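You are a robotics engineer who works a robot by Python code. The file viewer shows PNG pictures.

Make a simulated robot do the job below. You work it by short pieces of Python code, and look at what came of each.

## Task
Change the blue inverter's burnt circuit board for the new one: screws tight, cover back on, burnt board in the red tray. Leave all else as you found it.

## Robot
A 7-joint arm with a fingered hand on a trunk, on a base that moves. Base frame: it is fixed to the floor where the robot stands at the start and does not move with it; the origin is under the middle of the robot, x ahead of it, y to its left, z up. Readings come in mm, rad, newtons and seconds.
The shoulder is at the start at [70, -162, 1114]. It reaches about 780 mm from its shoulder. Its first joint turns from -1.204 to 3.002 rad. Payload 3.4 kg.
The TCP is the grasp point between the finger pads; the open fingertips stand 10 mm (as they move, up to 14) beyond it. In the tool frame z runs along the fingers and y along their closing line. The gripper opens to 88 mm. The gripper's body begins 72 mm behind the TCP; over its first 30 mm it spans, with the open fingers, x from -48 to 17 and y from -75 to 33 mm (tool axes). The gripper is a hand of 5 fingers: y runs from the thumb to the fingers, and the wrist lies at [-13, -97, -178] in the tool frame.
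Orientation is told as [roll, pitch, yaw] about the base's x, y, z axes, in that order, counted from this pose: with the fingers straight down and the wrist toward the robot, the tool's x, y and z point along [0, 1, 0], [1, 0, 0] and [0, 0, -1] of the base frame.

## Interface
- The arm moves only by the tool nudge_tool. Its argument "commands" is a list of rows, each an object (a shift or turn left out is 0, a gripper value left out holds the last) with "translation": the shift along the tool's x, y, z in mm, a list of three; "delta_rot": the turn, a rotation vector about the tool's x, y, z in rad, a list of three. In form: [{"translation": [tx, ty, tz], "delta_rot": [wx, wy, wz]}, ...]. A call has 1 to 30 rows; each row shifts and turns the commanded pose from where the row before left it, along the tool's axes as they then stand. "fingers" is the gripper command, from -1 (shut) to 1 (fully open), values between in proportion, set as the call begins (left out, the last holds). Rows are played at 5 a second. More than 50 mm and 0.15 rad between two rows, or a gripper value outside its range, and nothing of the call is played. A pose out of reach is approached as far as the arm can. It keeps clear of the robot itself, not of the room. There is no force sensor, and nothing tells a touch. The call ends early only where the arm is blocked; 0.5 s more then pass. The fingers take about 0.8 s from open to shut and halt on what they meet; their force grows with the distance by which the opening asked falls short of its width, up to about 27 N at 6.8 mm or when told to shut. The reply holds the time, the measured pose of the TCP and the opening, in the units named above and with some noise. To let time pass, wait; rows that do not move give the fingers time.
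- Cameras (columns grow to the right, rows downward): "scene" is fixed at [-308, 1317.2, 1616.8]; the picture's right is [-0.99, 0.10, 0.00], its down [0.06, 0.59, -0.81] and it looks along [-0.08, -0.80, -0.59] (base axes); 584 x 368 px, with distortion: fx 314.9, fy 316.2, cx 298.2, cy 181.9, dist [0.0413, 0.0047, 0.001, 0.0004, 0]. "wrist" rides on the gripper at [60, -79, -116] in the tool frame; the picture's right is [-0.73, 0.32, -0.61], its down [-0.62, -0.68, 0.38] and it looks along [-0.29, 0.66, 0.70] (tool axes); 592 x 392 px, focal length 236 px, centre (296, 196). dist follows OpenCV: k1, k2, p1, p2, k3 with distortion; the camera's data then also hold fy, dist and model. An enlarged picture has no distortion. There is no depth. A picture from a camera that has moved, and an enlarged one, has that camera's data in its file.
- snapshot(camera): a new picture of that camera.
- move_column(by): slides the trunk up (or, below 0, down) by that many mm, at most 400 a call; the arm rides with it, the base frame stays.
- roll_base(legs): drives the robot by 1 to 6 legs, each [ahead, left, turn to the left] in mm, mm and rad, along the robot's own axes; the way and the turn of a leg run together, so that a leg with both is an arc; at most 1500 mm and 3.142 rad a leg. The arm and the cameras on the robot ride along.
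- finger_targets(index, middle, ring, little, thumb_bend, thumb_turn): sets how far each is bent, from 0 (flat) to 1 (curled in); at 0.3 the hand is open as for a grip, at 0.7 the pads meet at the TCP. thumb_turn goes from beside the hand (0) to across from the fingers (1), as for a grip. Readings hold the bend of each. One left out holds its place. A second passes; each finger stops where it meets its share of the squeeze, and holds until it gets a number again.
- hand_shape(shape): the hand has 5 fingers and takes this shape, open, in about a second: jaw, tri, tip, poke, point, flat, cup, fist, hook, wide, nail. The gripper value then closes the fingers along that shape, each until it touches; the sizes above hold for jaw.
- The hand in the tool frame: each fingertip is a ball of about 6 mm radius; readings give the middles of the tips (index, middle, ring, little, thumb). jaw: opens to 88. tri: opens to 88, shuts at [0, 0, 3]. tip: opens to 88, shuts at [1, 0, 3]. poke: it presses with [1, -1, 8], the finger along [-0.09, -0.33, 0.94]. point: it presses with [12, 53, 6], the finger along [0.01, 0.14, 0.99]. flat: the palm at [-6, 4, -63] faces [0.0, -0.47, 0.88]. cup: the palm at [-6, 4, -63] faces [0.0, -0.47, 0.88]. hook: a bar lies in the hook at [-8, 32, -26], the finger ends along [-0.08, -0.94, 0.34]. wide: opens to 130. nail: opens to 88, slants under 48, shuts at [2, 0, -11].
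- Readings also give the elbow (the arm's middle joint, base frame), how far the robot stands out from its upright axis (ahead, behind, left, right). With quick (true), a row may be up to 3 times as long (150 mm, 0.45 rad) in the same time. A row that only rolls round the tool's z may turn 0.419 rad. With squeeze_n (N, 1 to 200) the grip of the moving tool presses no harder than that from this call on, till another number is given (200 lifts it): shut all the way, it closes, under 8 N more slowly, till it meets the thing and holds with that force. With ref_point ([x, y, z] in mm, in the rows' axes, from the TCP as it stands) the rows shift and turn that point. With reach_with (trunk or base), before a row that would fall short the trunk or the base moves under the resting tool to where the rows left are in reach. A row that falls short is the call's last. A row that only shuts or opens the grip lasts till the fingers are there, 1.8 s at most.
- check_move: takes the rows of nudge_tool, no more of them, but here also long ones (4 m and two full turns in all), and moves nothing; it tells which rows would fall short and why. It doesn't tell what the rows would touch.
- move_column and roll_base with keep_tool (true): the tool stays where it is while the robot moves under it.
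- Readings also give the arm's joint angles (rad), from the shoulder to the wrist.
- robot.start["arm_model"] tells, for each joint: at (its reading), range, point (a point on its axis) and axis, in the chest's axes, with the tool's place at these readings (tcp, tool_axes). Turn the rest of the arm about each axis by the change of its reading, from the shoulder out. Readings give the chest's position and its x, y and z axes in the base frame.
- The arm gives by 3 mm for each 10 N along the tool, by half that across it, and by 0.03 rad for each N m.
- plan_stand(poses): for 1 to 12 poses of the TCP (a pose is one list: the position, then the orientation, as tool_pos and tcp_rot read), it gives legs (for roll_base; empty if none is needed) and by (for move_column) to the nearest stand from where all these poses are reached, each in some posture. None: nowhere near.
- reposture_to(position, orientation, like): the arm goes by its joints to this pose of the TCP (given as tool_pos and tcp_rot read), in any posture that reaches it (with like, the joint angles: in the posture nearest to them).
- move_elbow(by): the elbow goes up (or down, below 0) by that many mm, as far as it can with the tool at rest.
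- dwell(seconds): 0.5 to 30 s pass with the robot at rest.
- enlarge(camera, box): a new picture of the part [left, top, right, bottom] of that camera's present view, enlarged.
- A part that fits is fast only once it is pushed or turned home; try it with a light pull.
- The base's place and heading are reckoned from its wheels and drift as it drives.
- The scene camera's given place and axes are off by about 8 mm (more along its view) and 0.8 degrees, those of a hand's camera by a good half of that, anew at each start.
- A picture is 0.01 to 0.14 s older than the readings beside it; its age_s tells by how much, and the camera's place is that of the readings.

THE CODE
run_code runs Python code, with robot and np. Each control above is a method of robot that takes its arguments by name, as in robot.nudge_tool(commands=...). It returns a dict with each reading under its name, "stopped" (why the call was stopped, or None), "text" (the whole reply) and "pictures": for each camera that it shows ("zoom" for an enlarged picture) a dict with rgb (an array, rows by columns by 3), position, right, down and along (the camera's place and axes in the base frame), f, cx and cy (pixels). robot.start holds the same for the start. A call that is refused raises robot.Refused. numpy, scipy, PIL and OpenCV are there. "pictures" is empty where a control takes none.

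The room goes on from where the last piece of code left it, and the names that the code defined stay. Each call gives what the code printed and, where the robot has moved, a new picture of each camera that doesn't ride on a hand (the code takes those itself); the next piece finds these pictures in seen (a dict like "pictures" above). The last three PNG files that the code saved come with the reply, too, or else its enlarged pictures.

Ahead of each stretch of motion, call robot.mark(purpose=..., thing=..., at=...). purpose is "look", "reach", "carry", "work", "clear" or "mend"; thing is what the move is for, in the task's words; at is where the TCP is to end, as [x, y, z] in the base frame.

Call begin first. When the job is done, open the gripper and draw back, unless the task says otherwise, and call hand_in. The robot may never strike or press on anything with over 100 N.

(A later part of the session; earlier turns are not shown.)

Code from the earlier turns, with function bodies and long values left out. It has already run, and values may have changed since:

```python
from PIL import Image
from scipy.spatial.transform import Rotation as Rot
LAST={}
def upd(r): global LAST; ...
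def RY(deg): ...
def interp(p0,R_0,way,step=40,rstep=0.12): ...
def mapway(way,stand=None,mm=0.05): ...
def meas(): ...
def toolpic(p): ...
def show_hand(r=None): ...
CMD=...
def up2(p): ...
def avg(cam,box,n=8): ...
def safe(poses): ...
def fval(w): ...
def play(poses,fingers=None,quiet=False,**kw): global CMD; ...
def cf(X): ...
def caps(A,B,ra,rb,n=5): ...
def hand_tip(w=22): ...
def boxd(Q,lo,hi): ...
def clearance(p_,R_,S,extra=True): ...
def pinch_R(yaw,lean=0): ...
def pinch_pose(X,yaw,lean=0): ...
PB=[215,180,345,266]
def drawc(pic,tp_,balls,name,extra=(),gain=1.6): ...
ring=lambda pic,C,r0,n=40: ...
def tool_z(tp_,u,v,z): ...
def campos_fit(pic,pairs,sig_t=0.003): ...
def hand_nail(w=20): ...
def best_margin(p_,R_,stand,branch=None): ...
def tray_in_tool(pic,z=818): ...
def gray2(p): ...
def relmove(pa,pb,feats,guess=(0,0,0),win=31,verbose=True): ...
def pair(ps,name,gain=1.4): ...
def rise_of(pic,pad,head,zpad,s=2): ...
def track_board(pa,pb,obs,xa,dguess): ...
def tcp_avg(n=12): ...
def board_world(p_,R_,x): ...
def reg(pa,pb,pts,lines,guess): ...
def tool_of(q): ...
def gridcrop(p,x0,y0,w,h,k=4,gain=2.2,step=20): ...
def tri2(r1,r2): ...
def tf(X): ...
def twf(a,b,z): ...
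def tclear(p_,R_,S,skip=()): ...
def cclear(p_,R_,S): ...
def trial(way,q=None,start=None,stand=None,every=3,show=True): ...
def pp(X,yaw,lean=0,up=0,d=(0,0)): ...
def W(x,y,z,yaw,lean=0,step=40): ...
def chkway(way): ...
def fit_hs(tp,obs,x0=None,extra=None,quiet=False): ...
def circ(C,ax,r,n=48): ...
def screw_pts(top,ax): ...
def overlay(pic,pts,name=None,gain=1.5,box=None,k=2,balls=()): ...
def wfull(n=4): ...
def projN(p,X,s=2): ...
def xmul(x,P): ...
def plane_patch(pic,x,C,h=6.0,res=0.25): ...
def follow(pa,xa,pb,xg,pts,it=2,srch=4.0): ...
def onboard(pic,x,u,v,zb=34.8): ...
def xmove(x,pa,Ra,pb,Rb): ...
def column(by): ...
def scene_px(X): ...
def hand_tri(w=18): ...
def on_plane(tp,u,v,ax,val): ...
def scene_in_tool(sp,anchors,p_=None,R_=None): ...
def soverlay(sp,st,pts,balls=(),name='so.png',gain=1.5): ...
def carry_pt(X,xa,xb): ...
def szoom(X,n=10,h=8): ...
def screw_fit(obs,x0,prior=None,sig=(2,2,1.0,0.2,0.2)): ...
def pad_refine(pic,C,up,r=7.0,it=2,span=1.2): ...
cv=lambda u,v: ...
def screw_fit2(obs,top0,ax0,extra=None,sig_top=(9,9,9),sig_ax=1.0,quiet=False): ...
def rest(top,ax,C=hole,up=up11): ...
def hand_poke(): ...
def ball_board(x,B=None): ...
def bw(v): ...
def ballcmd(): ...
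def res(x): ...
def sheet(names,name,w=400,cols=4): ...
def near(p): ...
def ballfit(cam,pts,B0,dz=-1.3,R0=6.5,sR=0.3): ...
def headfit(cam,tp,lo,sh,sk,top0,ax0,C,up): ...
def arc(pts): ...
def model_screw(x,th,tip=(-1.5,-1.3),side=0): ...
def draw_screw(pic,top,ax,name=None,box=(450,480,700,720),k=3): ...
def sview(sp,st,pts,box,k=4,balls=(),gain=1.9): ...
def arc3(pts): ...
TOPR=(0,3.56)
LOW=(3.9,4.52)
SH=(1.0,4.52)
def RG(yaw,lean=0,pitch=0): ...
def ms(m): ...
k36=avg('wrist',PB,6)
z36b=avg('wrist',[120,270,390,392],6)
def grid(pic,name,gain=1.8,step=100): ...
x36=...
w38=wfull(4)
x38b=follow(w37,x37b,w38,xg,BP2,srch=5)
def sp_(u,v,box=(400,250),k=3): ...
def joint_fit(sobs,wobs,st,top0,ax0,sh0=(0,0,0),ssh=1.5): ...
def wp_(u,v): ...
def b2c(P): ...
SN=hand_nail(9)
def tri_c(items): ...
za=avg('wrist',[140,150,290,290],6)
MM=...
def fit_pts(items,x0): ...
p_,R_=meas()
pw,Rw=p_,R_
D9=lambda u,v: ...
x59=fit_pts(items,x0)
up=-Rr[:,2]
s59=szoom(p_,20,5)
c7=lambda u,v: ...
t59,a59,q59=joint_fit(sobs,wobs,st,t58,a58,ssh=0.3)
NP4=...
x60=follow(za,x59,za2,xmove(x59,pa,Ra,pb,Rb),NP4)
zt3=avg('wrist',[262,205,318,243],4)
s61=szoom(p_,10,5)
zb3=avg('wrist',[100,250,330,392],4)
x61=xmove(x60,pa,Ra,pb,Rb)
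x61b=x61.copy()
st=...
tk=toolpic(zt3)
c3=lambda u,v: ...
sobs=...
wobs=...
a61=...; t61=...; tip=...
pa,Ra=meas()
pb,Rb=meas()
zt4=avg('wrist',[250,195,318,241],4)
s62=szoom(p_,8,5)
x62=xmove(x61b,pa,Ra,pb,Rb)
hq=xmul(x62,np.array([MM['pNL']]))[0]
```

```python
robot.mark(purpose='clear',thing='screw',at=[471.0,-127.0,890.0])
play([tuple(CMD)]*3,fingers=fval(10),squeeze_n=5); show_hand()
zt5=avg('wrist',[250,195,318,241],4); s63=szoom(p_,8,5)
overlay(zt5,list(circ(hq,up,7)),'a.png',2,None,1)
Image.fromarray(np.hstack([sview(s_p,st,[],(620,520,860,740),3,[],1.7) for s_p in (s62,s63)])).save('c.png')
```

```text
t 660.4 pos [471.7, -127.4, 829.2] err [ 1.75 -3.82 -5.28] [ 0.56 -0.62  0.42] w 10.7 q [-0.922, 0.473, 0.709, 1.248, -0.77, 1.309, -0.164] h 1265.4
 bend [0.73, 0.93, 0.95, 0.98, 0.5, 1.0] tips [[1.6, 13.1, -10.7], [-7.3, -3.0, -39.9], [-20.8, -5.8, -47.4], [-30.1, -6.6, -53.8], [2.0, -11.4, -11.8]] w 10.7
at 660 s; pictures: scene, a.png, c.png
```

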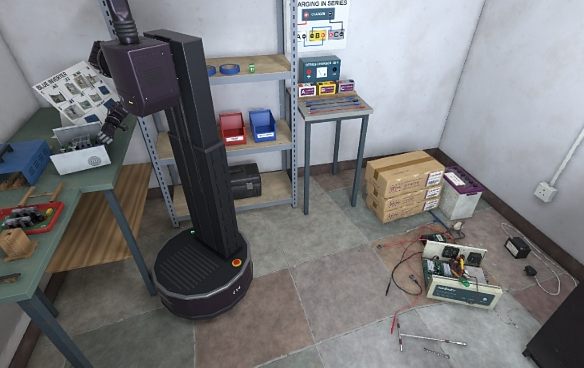

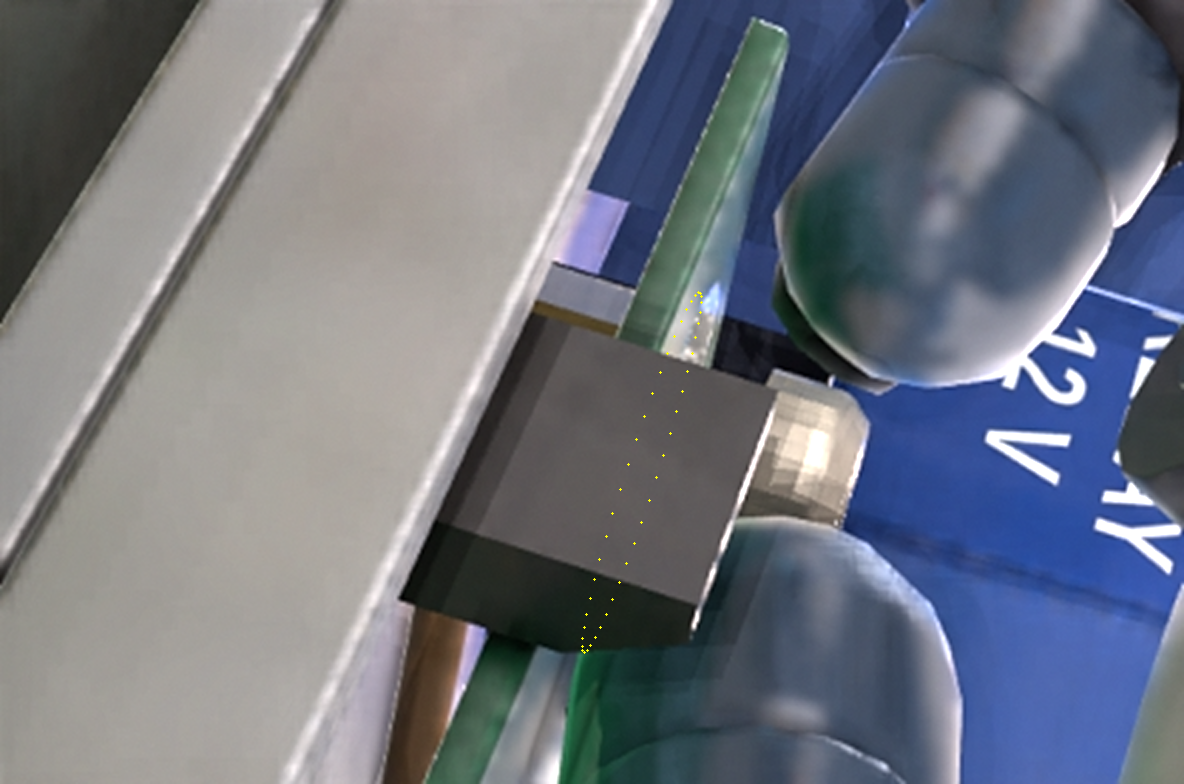

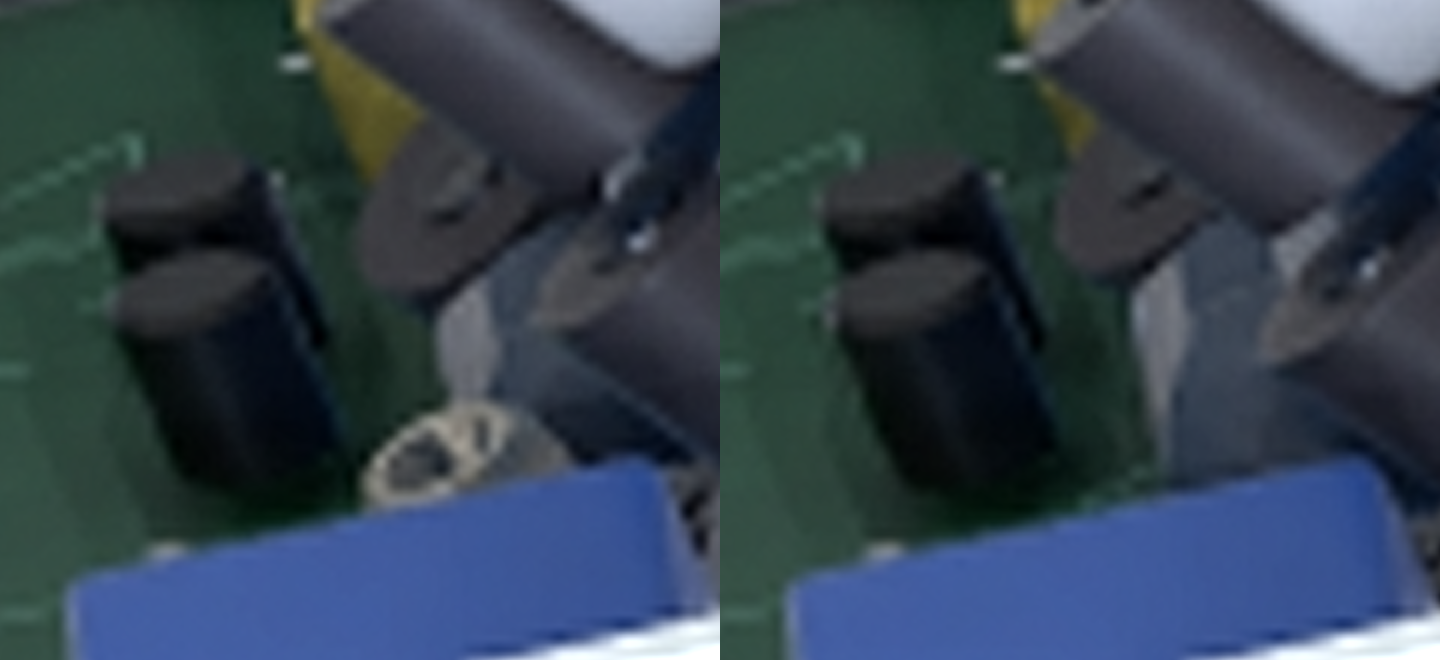

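```python
pa,Ra=meas(); column(62); pb,Rb=meas()
za4=avg('wrist',[140,150,290,290],4); zc4=avg('wrist',[182,165,230,211],6)
x64=follow(za,x59,za4,xmove(x59,pw,Rw,pb,Rb),NP4); Rr=Rot.from_rotvec(x64[3:]).as_matrix(); up=-Rr[:,2]; hq=xmul(x64,np.array([MM['pNL']]))[0]
overlay(zc4,list(circ(hq,up,7))+list(circ(hq+up*7,up,3.56))+list(circ(hq+up*3.1,up,4.52)),'a.png',1.8,None,1)
s64=avg('scene',[0,190,54,226],14); Image.fromarray(np.clip(up2(s64)*1.5,0,255).astype(np.uint8)).save('b.png')
```

```text
col t 661.7 [ 472.  -128.   891.6] err [ 2.05 -4.42 -4.88] [-0.92, 0.473, 0.709, 1.25, -0.771, 1.309, -0.164] 1327.9 None
follow: n 8 rms 0.10 x [ -2.7  -54.92  57.59] [ 8.14 58.43  6.89]
at 662 s; pictures: scene, a.png, b.png
```

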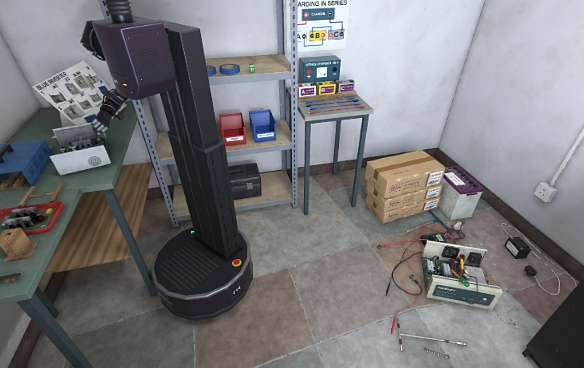

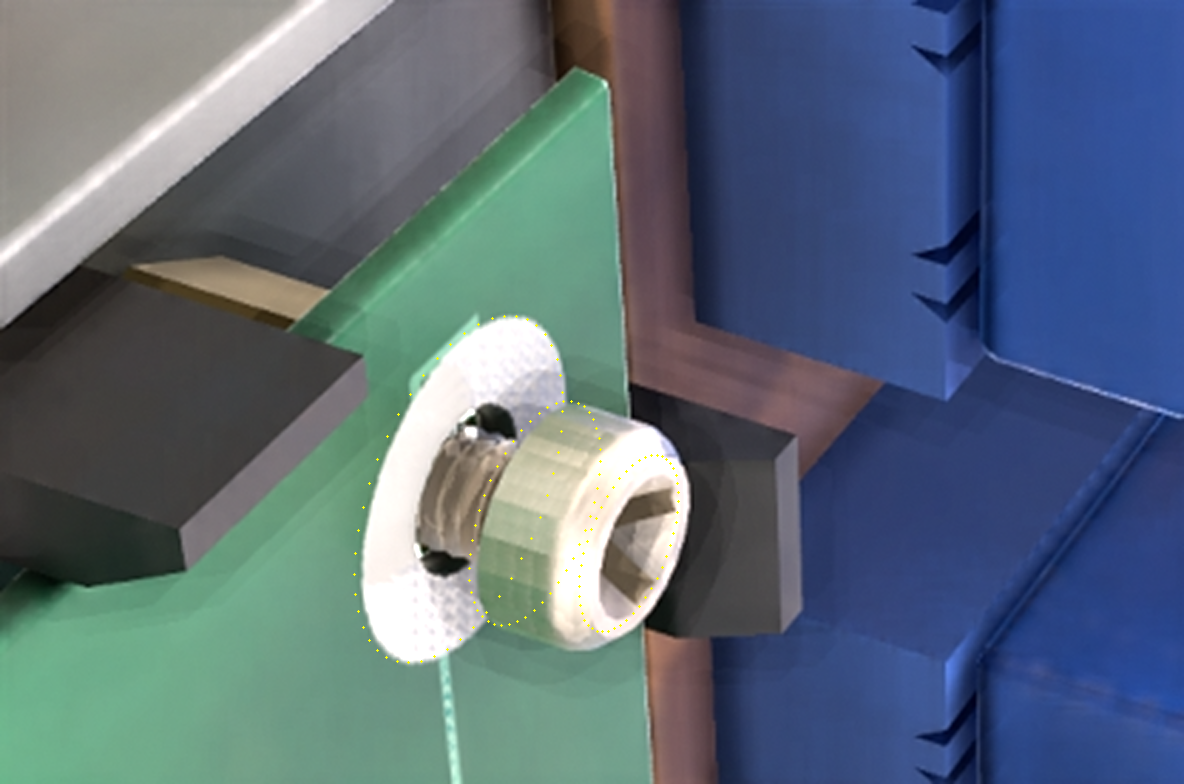

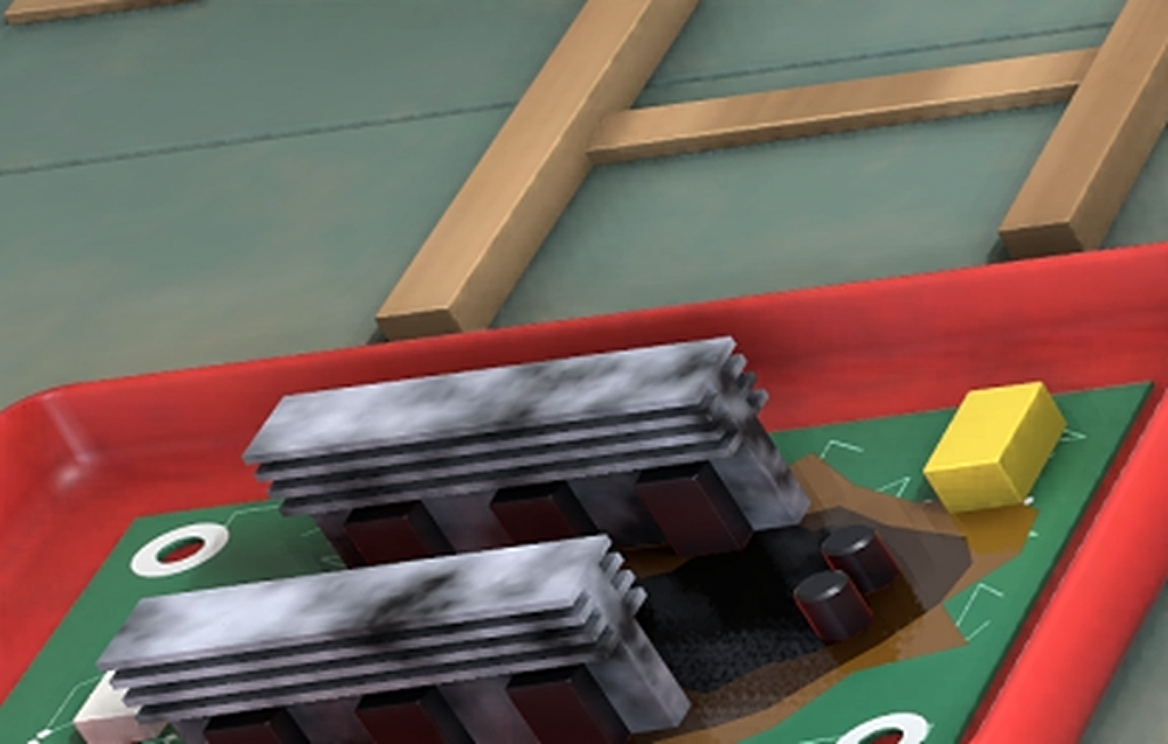

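```python
robot.mark(purpose='reach',thing='screw',at=[612.0,408.0,820.0])
XB=np.array([606.,407.,806.5])
wayB=[(np.array([480,-95,948.]),RG(114,42,3),30),(np.array([520,30,962.]),RG(102,18,1),40),(np.array([570,200,940.]),RY(98),45),(np.array([600,370,905.]),RY(95),40),(XB+[0,0,66],RY(94),20)]
mapway([(w[0],w[1]) for w in wayB])
P=interp(*CMD,wayB); print(len(P),min(clearance(p2-[0,0,6],R2,SN)[0] for p2,R2 in P),tclear(P[-1][0]-[0,0,5],P[-1][1],hand_tri(88))[:3]); safe(P)
play(P)
upd(robot.hand_shape(shape='tri'))
play([tuple(CMD)]*2+[(CMD[0]+[0,0,-z_],CMD[1]) for z_ in (4,8,12)],fingers=fval(16),squeeze_n=7); show_hand()
w65=wfull(4); k65=avg('wrist',PB,6); grid(w65,'b.png',1.6); grid(k65,'a.png',1.8)
```

```text
[480. -95. 948.] [-42.  -3. 115.] #...........b#....#####.....................
[520.  30. 962.] [-18.  -1. 102.] ########bb#####..#########..................
[570. 200. 940.] [ 0.  0. 98.] ..........##################................
[600. 370. 905.] [ 0.  0. 95.] ........bbb##########################.......
[606. 407. 872.] [ 0.  0. 94.] .......bbbbb#############################aaa
19 (50.6, 'lpanel') [(26.6, 'org'), (35.1, 'hs2'), (38.6, 'rimL')]
t 666.7 pos [604.7, 405.8, 870.2] err [-1.3 -1.2 -2.3] [ 0.26 -0.38  0.65] w 10.7 q [0.735, 0.312, -0.459, 0.73, -2.056, 0.96, 2.117] h 1327.9
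t 670.2 pos [603.3, 407.0, 859.5] err [-2.7  0.  -1. ] [ 0.32 -0.38  0.65] w 18.0 q [0.752, 0.288, -0.452, 0.639, -2.035, 0.929, 2.049] h 1327.9
 bend [0.63, 0.63, 0.95, 0.96, 0.62, 1.0] tips [[6.7, 14.5, 3.1], [-7.7, 14.0, 3.2], [-20.8, -5.8, -47.4], [-29.8, -6.5, -51.8], [0.2, -14.9, 2.4]] w 18.0
at 670 s; pictures: scene, b.png, a.png
```

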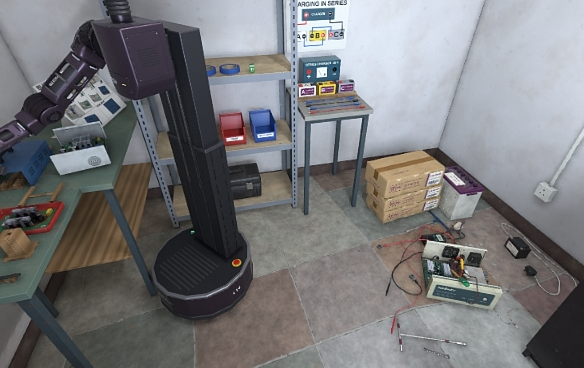

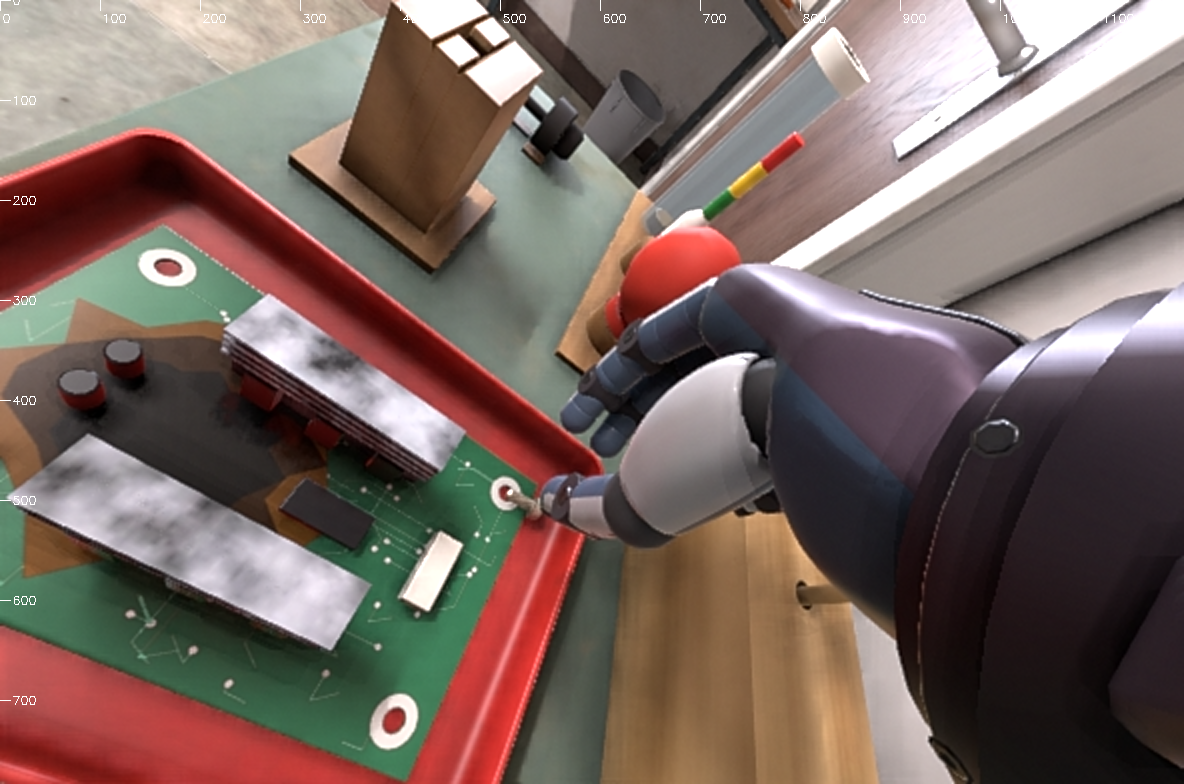

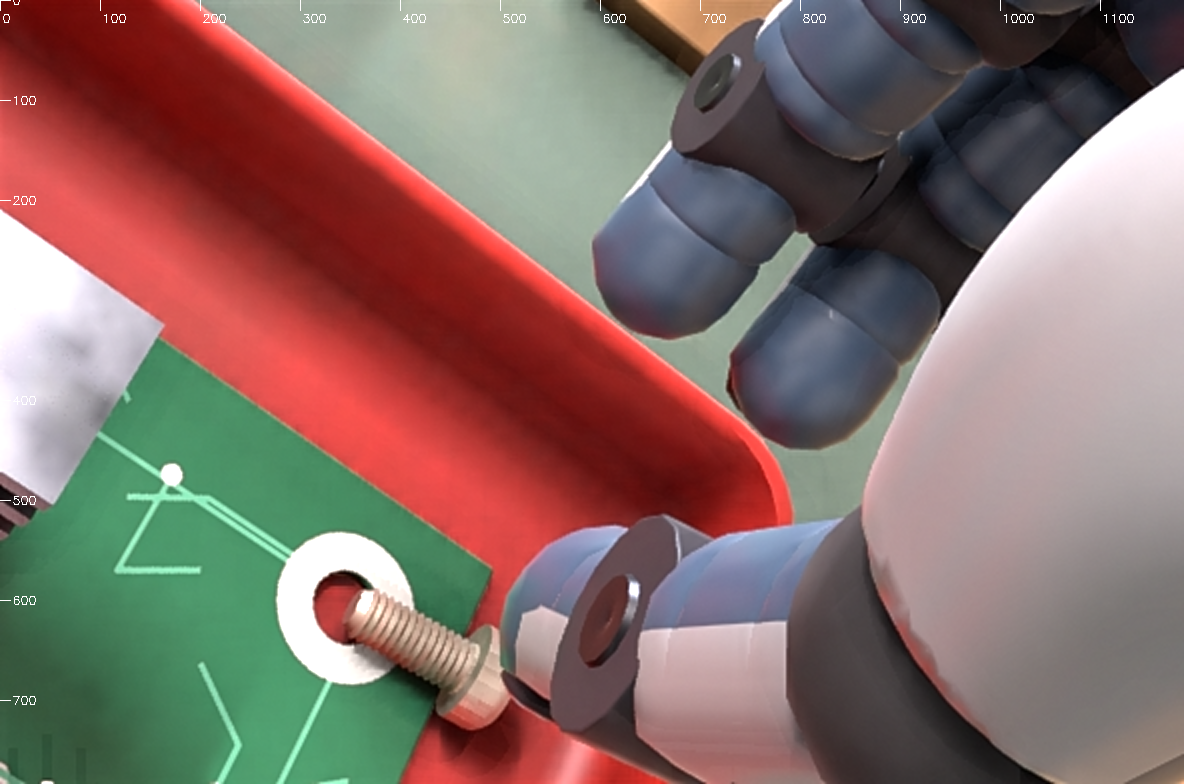

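```python
p_,R_=meas()
items=[(k65,'pFL',(344,608)),(w65,'pNL',(167,267)),(w65,'pFR',(394,720)),(w65,'cNL',(163,226)),(k65,(-80.5,52.7,34.8),(491,570)),(w65,(-80.5,-52.7,34.8),(405,780)),(w65,'1NL',(268,296)),(w65,'1NR',(225,329)),(k65,'1FL',(165,325)),(k65,'1FR',(53,505)),(w65,'2NL',(88,434)),(w65,'2NR',(8,496)),(w65,'2FL',(371,585)),(w65,'2FR',(332,648))]
x65=fit_pts(items,np.array([70,-40,20,0,0,0.06])); Rr=Rot.from_rotvec(x65[3:]).as_matrix(); up=-Rr[:,2]; hq=xmul(x65,np.array([MM['pFL']]))[0]; print(hq,p_+R_@hq,R_@up)
z65=avg('wrist',[240,236,284,266],10); grid(z65,'a.png',1.7); z65b=avg('wrist',[200,190,330,392],6); grid(z65b,'b.png',1.5)
for nm,px,h in [('left rim outer top',(400,160),14),('left rim',(700,390),14),('left floor edge',(200,330),-1.7)]: print(nm,b2c(onboard(k65,x65,*px,34.8-h)))
for nm,px,h in [('far rim outer top',(585,535),14),('far rim outer',(500,780),14),('far floor edge',(450,780),-1.7),('far floor',(545,560),-1.7)]: print(nm,b2c(onboard(w65,x65,*px,34.8-h)))
```

```text
x [ 68.23 -42.86  17.67] [ 0.39  0.77 -2.54] res [-2.  -0.3  4.1  2.9 -0.2 -0.5 -0.1 -6.9 -0.2 -0.6  3.2  4.4  2.7 -3.8 -2.   0.8 -2.3  0.2 -1.7  0.1  4.  -1.1 -0.5  2.5  1.6 -2.9 -1.   1.5]
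[ 2.08  0.64 53.67] [601.53 407.76 805.82] [0.01 0.   1.  ]
left rim outer top [-19.29 -33.89  14.  ]
left rim [ 18.89 -33.77  14.  ]
left floor edge [-23.87 -16.    -1.7 ]
far rim outer top [34.46  2.38 14.  ]
far rim outer [33.95 84.86 14.  ]
far floor edge [26.09 89.48 -1.7 ]
far floor [29.36 13.95 -1.7 ]
at 670 s; pictures: a.png, b.png
```

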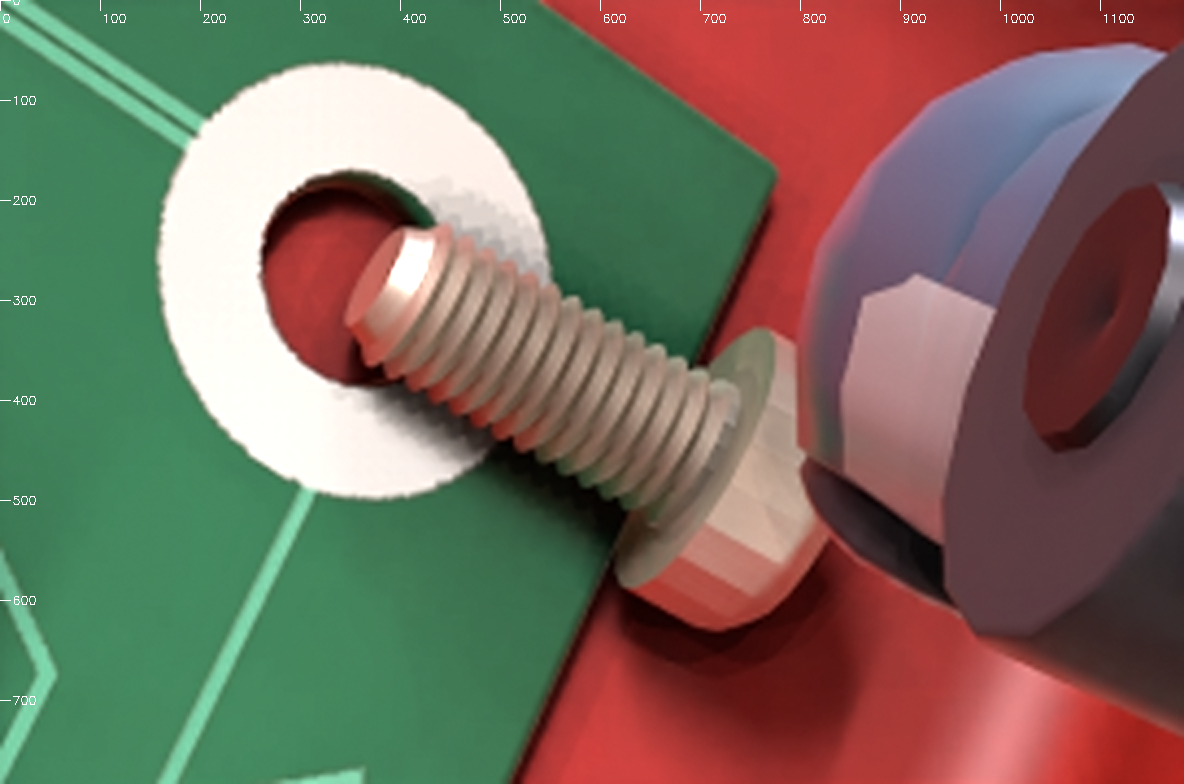

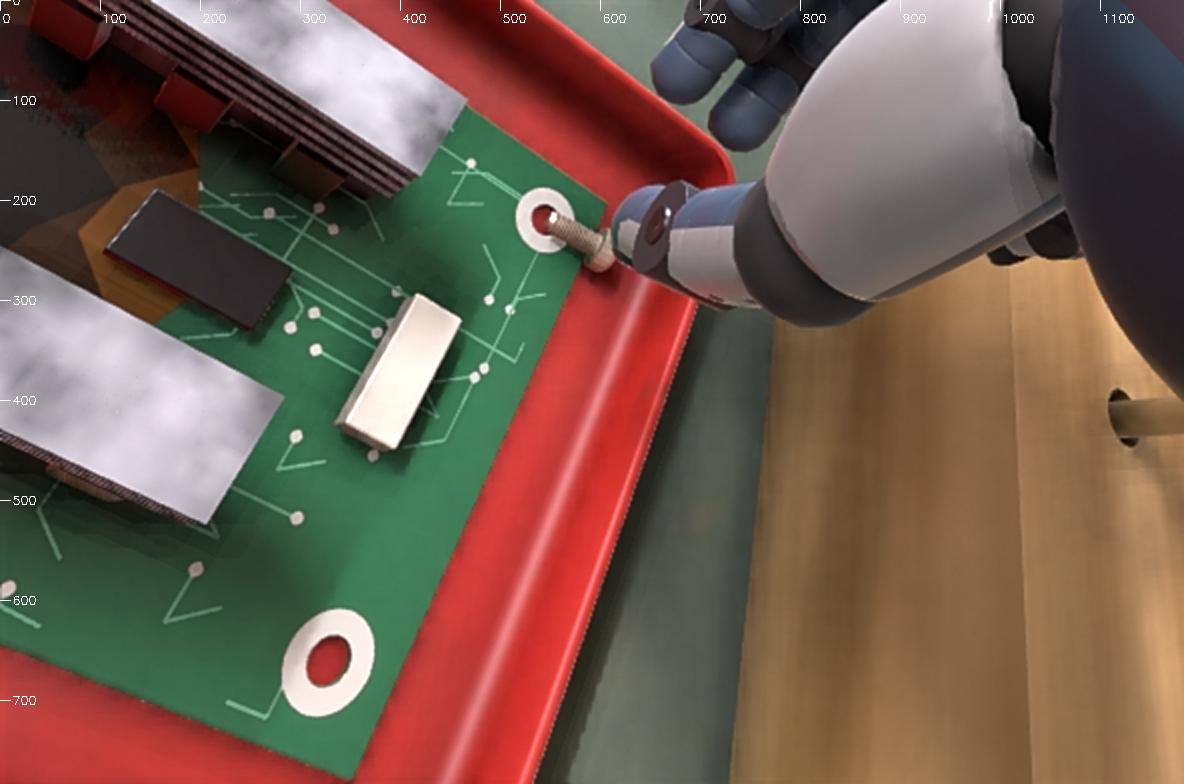

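```python
for h in (12,14,16,18):
    print(h,'L65',b2c(onboard(k65,x65,400,160,34.8-h))[1].round(1),'L36',b2c(onboard(k36,x36,660,385,34.8-h))[1].round(1),b2c(onboard(z36b,x36,1000,430,34.8-h))[1].round(1),'L38',b2c(onboard(w38,x38b,800,620,34.8-h))[1].round(1),'N36',b2c(onboard(k36,x36,200,358,34.8-h))[0].round(1),'N65',b2c(onboard(w65,x65,50,158,34.8-h))[0].round(1),'F65',b2c(onboard(z65b,x65,620,530,34.8-h))[0].round(1))
tk=toolpic(z65); hq=pad_refine(z65,hq,up)
obs=[(tk,(15.78,0),(377,277),2),(tk,(15.78,1.85),(408,228),2),(tk,(15.78,1.85),(346,320),2)]+[(tk,'shank',p,1.5) for p in [(447,225),(575,299),(700,368),(372,366),(500,440),(606,499)]]+[(tk,LOW,p,1.5) for p in [(757,328),(774,350),(757,430),(700,520),(635,588),(617,555),(715,365)]]+[(tk,SH,(715,631),2)]
tB,aB=screw_fit2(obs,hq+[-16,-1,-3],[-1,0,0],lambda t,a:[(min((circ(t-a*3.9,a,4.52)-hq)@up)+1.7)/0.2])
def tc(X,x): return b2c((X-x[:3])@Rot.from_rotvec(x[3:]).as_matrix())
x65[:3]+=hq-xmul(x65,np.array([MM['pFL']]))[0]
print('top',tc(tB,x65),'under',tc(tB-aB*3.9,x65),'tip',tc(tB-aB*15.78,x65))
```

```text
12 L65 -35.4 L36 -35.7 -35.8 L38 -42.3 N36 -168.8 N65 -171.4 F65 35.6
14 L65 -33.9 L36 -34.0 -34.1 L38 -39.8 N36 -168.8 N65 -170.0 F65 34.4
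16 L65 -32.4 L36 -32.3 -32.4 L38 -37.3 N36 -168.8 N65 -168.7 F65 33.3
18 L65 -30.9 L36 -30.6 -30.7 L38 -34.8 N36 -168.8 N65 -167.3 F65 32.1
pad [ 1.57  1.01 53.68] n 50 dr -0.03 rms 0.05
top [-14.27   1.69  50.52] axis [-0.99  0.07 -0.1 ] tip [ 1.39  0.6  52.09] res [ 1.7  1.3 -0.4  1.4 -0.9 -1.4 -0.1 -1.6 -0.5 -0.8  1.7 -0.2  2.7 -1.2  1.   0.  -0.8  1.4  0.   0.2 -0.   0.1 -0.1  0.8]
top [15.81  0.04  3.37] under [11.93  0.14  2.93] tip [0.13 0.43 1.59]
at 670 s; pictures: none, as the robot has not moved
```

```python
p_,R_=meas(); HW=p_+R_@hq; Rb3=R_@Rot.from_rotvec(x65[3:]).as_matrix(); aW=-Rb3[:,0]; aW[2]=0; aW/=np.linalg.norm(aW); bW=np.cross(aW,[0,0,1]); print(HW,aW,bW)
def tw(v): return aW*v[0]+bW*v[1]+np.array([0,0,v[2]])
PBALL=np.array([12.,52.2,0.3]); RPt=RG(97,14,0)
tgt=HW+tw((21.5,0,48))-RPt@PBALL; err=p_-CMD[0]; print(tgt)
robot.mark(purpose='mend',thing='screw',at=[float(v) for v in tgt-[0,0,41]])
P=interp(*CMD,[(tgt-err+[0,0,4],RPt)],step=20); safe(P)
print([tclear(p2+err,R2,hand_tri(16),skip=('FL','FR','NL'))[:2] for p2,R2 in P])
play(P); upd(robot.hand_shape(shape='point')); play([tuple(CMD)]*2+[(tgt-err,RPt)]*2); show_hand()
w66=wfull(4); grid(w66,'a.png',1.6)
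```

```text
[602.01 408.17 805.82] [0.99 0.13 0.  ] [ 0.13 -0.99  0.  ]
[641.19 360.47 857.01]
[[(26.3, 'org'), (31.8, 'rimF')], [(23.4, 'org'), (30.7, 'rimF')], [(19.4, 'org'), (30.3, 'rimF')], [(14.6, 'org'), (28.7, 'rimF')]]
t 671.5 pos [642.1, 358.4, 861.0] err [-1.79 -2.07 -1.01] [ 0.26 -0.7   0.69] w 18.0 q [0.592, 0.438, -0.457, 0.927, -2.091, 0.82, 2.009] h 1327.9
t 674.3 pos [642.1, 359.4, 856.1] err [-1.79 -1.07 -1.91] [ 0.26 -0.64  0.69] w 80.6 q [0.599, 0.429, -0.457, 0.895, -2.08, 0.81, 1.984] h 1327.9
 bend [0.29, 1.0, 1.0, 1.0, 0.98, 0.87] tips [[11.8, 51.8, 0.2], [-8.3, -6.0, -47.6], [-21.1, -8.3, -52.8], [-31.1, -8.5, -56.0], [15.2, 25.6, -23.2]] w 80.6
at 674 s; pictures: scene, a.png
```

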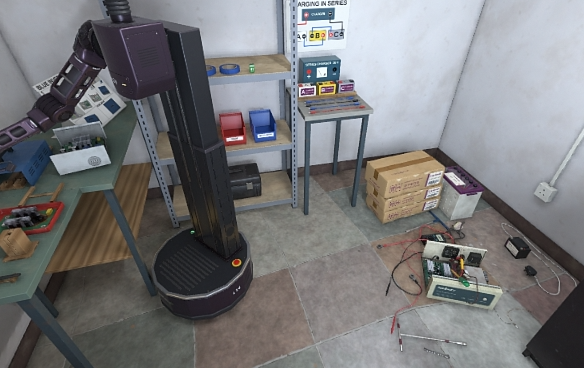

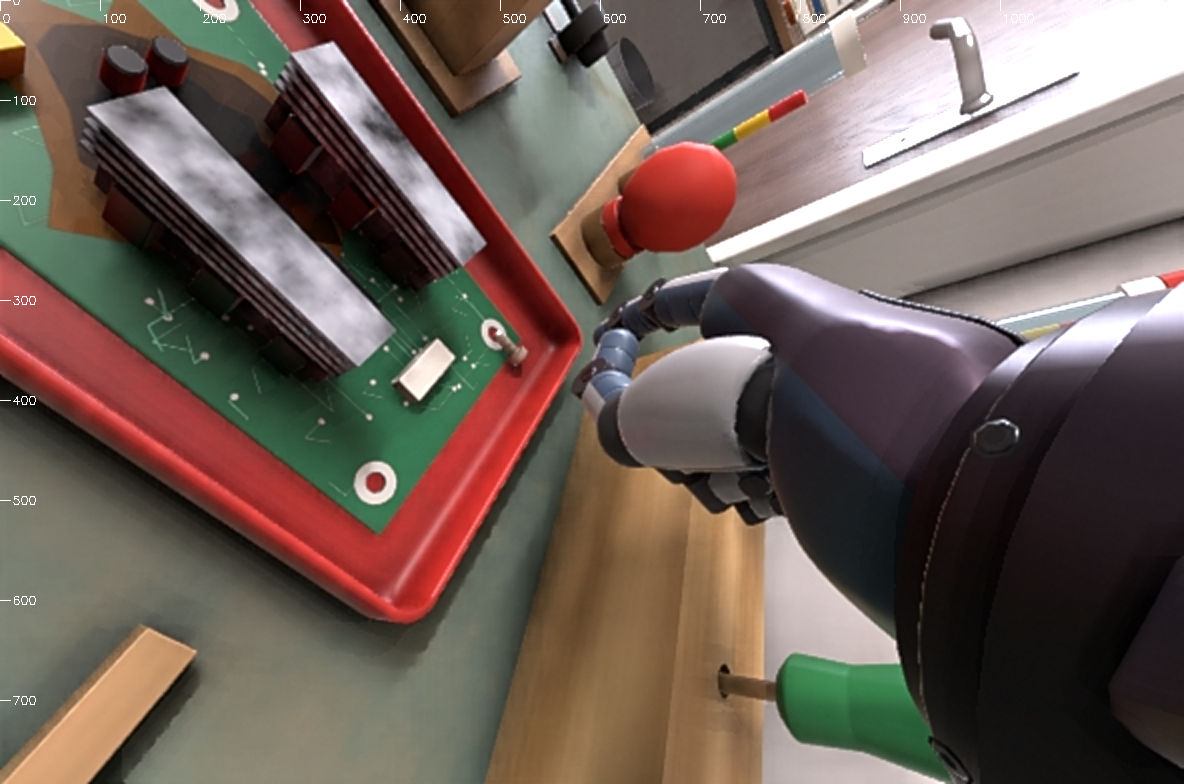

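```python
pb,Rb=meas(); BP3=np.array([onboard(z65b,x65,*p) for p in [(471,163),(489,299),(510,309),(480,373),(296,436),(296,518),(195,569),(328,661),(315,350),(515,358),(445,440),(265,715)]])
PB2=[225,140,335,213]
k66=avg('wrist',PB2,8); x66=follow(w65,x65,w66,xmove(x65,p_,R_,pb,Rb),BP3)
FT=np.array(LAST['fingertips']); PB_=FT[0]+[1.3,0.3,-1.3]; print('ball',tc(PB_,x66))
LBB=[(tB-x65[:3])@Rot.from_rotvec(x65[3:]).as_matrix(),aB@Rot.from_rotvec(x65[3:]).as_matrix()]
Rr=Rot.from_rotvec(x66[3:]).as_matrix()
overlay(k66,screw_pts(xmul(x66,LBB[0][None])[0],Rr@LBB[1]),'a.png',1.8,None,1,[(PB_,5.6)])
zz=avg('wrist',[285,145,333,185],8); overlay(zz,[],'b.png',2.0,None,1,[(PB_,5.6)])
```

```text
follow: n 10 rms 0.11 x [103.45  12.67 -10.44] [ 0.35 15.04  0.46]
ball [20.83  0.6  49.42]
at 674 s; pictures: a.png, b.png
```

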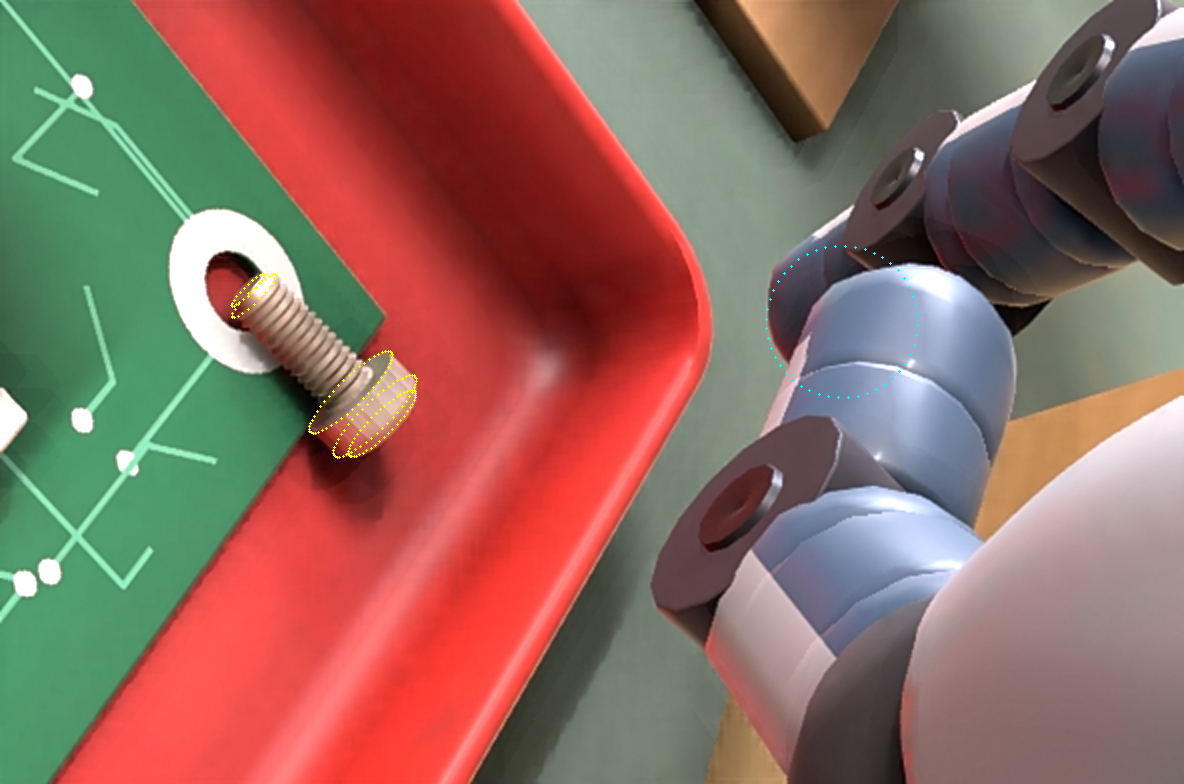

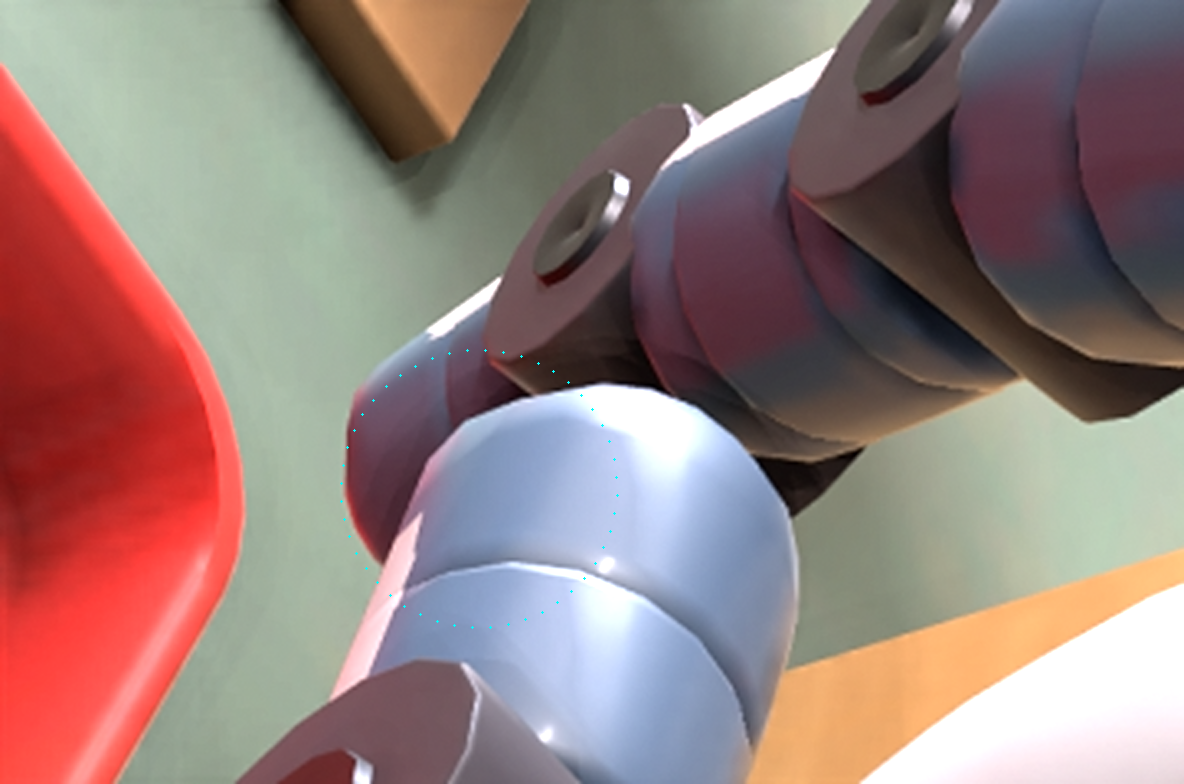

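```python
o=ballfit(toolpic(zz),[(347,470),(352,405),(362,535),(385,565),(390,358)],FT[0],R0=5.6,sR=0.1); PB_=FT[0]+[o[0],o[1],-1.3]; print(PB_,tc(PB_,x66))
print('rack foot',b2c(onboard(w66,x66,560,470,34.8+6)),b2c(onboard(w66,x66,490,775,34.8+6)),'rack top edge',b2c(onboard(w66,x66,688,530,34.8-66)),b2c(onboard(w66,x66,668,780,34.8-66)))
def hand_point():
    S=caps((5,26,-66),(9,44,-33),9,7.5)+caps((9,44,-33),(11,51,-13),7.5,7)+caps((11,51,-13),(12,52,0),7,5.6)+caps((0,-22,-78),(12,-20,-45),14,11)+caps((12,-20,-45),(16,4,-24),10,9)+caps((16,4,-24),(15,26,-23),9,7)
    T=hand_tip(20)[26:].copy(); T[-8:-4,3]-=7; return np.vstack([np.array(S),T])
SP=hand_point(); Q=np.array([tc(s[:3],x66) for s in SP])-[0,0,43]
print('max a below 70:',max((q[0]+s[3]) for q,s in zip(Q,SP) if q[2]-s[3]<70),'all',max(Q[:,0]+SP[:,3]))
print(tclear(pb-[0,0,43],Rb,SP,skip=('FL','FR','NL'))[:5])
```

```text
off [1.67 1.64 5.69] res [-3.2  2.5  0.5  1.  -0.3  0.9]
[13.47 53.44 -1.1 ] [20.46 -0.74 49.33]
rack foot [70.41 18.58 -6.  ] [102.26 133.46  -6.  ] rack top edge [80.66 48.49 66.  ] [ 99.15 118.82  66.  ]
max a below 70: 65.98079402046986 all 65.98079402046986
[(3.6, 'rimF'), (14.7, 'org'), (16.3, 'conn'), (22.5, 'rimL'), (34.1, 'hs2')]
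at 674 s; pictures: none, as the robot has not moved
```

```python
STATE={'pic':w66,'x':x66,'pose':(pb,Rb)}
def relook(n=4,name='a.png',box=(500,0,1000,560),k=2):
    pb,Rb=meas(); w_=wfull(n); k_=avg('wrist',PB2,n+2)
    x=follow(w66,x66,w_,xmove(STATE['x'],*STATE['pose'],pb,Rb),BP3); STATE.update(pic=w_,x=x,pose=(pb,Rb),k=k_)
    ft=np.array(LAST['fingertips'][0]); print('ball',tc(PB_,x),'reading',ft,'hole world',pb+Rb@xmul(x,np.array([MM['pFL']]))[0])
    overlay(k_,circ(xmul(x,np.array([MM['pFL']]))[0],-Rot.from_rotvec(x[3:]).as_matrix()[:,2],7),name,1.8,box,k,[(PB_,5.65)]); return tc(PB_,x)
play([(CMD[0]+tw((1.6,0.8,-2)),CMD[1])]); column(-26)
v=relook()
```

```text
t 675.0 pos [642.2, 358.4, 855.1] err [-3.37 -1.47 -0.91] [ 0.26 -0.64  0.69] w 80.6 q [0.6, 0.428, -0.456, 0.885, -2.075, 0.806, 1.972] h 1327.9
col t 676.0 [643.9 359.3 829.8] err [-1.67 -0.57 -0.21] [0.6, 0.417, -0.435, 0.878, -2.087, 0.813, 1.962] 1303.0 None
follow: n 12 rms 0.59 x [ 97.39  13.49 -36.93] [ 0.32 15.04  0.5 ]
ball [21.47 -0.09 22.15] reading [11.8 51.8  0.2] hole world [602.13 407.67 805.6 ]
at 676 s; pictures: scene, a.png
```

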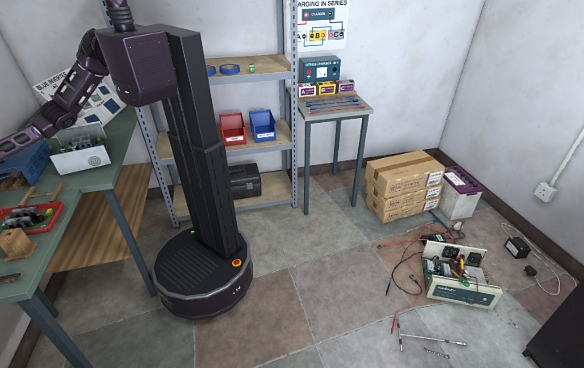

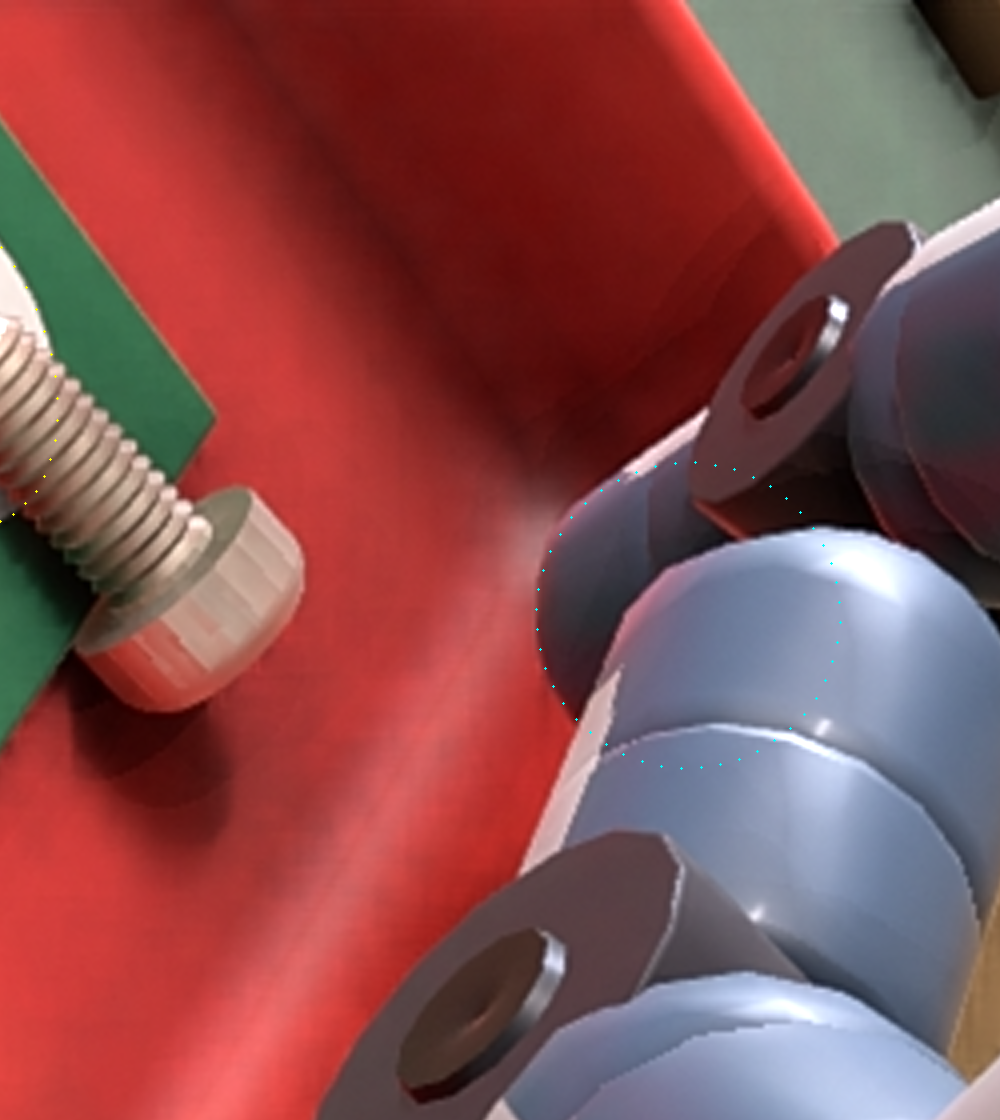

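```python
column(-15.2); v=relook(box=(480,60,960,560))
```

```text
col t 676.8 [643.  358.6 813. ] err [-2.57 -1.27 -1.81] [0.6, 0.417, -0.436, 0.871, -2.084, 0.81, 1.957] 1288.7 None
follow: n 11 rms 0.25 x [ 93.8   13.47 -52.41] [ 0.32 15.08  0.46]
ball [22.07 -0.12  6.34] reading [11.8 51.8  0.2] hole world [600.75 406.88 804.6 ]
at 677 s; pictures: scene, a.png
```

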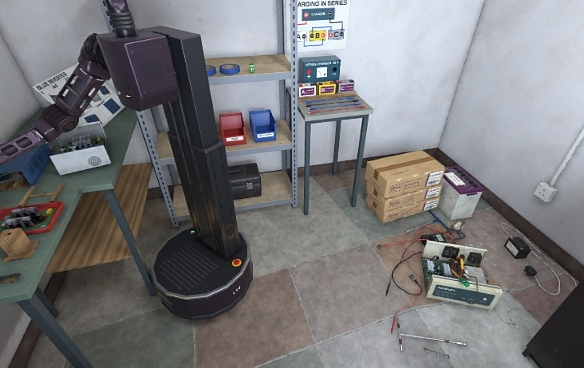

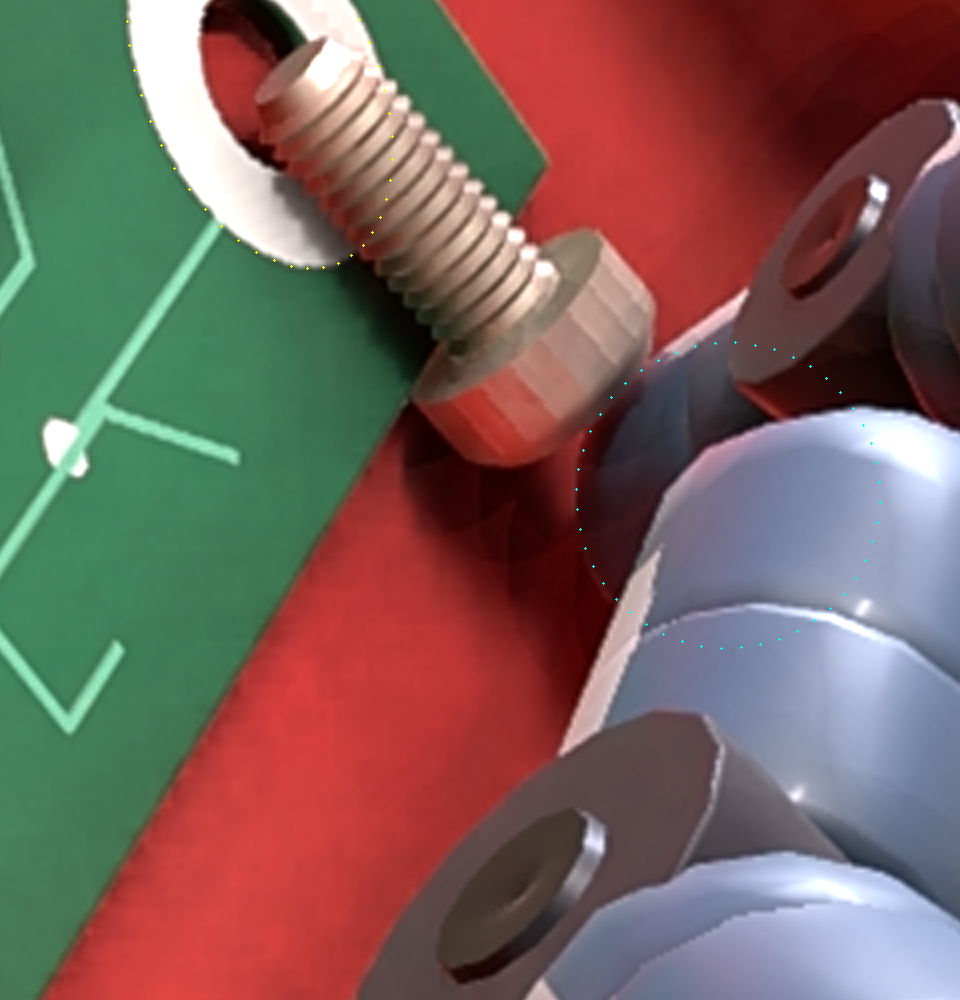

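```python
def steps(pts,v):
    C0=CMD[0].copy(); play([(C0+tw(np.array(q_,float)-v),CMD[1]) for q_ in pts])
steps([(20.3,0,6.6),(19.3,0,7.8),(18.0,0,8.8),(16.6,0,9.3)],v); v=relook(3,box=(480,60,960,560))
```

```text
t 678.1 pos [637.2, 357.8, 817.6] err [-2.96 -1.26 -0.17] [ 0.26 -0.7   0.69] w 80.6 q [0.578, 0.429, -0.44, 0.929, -2.105, 0.819, 2.002] h 1288.8
follow: n 10 rms 0.16 x [ 89.26  13.76 -48.4 ] [ 0.32 15.08  0.45]
ball [16.65  0.23  9.03] reading [11.8 51.8  0.2] hole world [600.27 407.11 806.48]
at 678 s; pictures: scene, a.png
```

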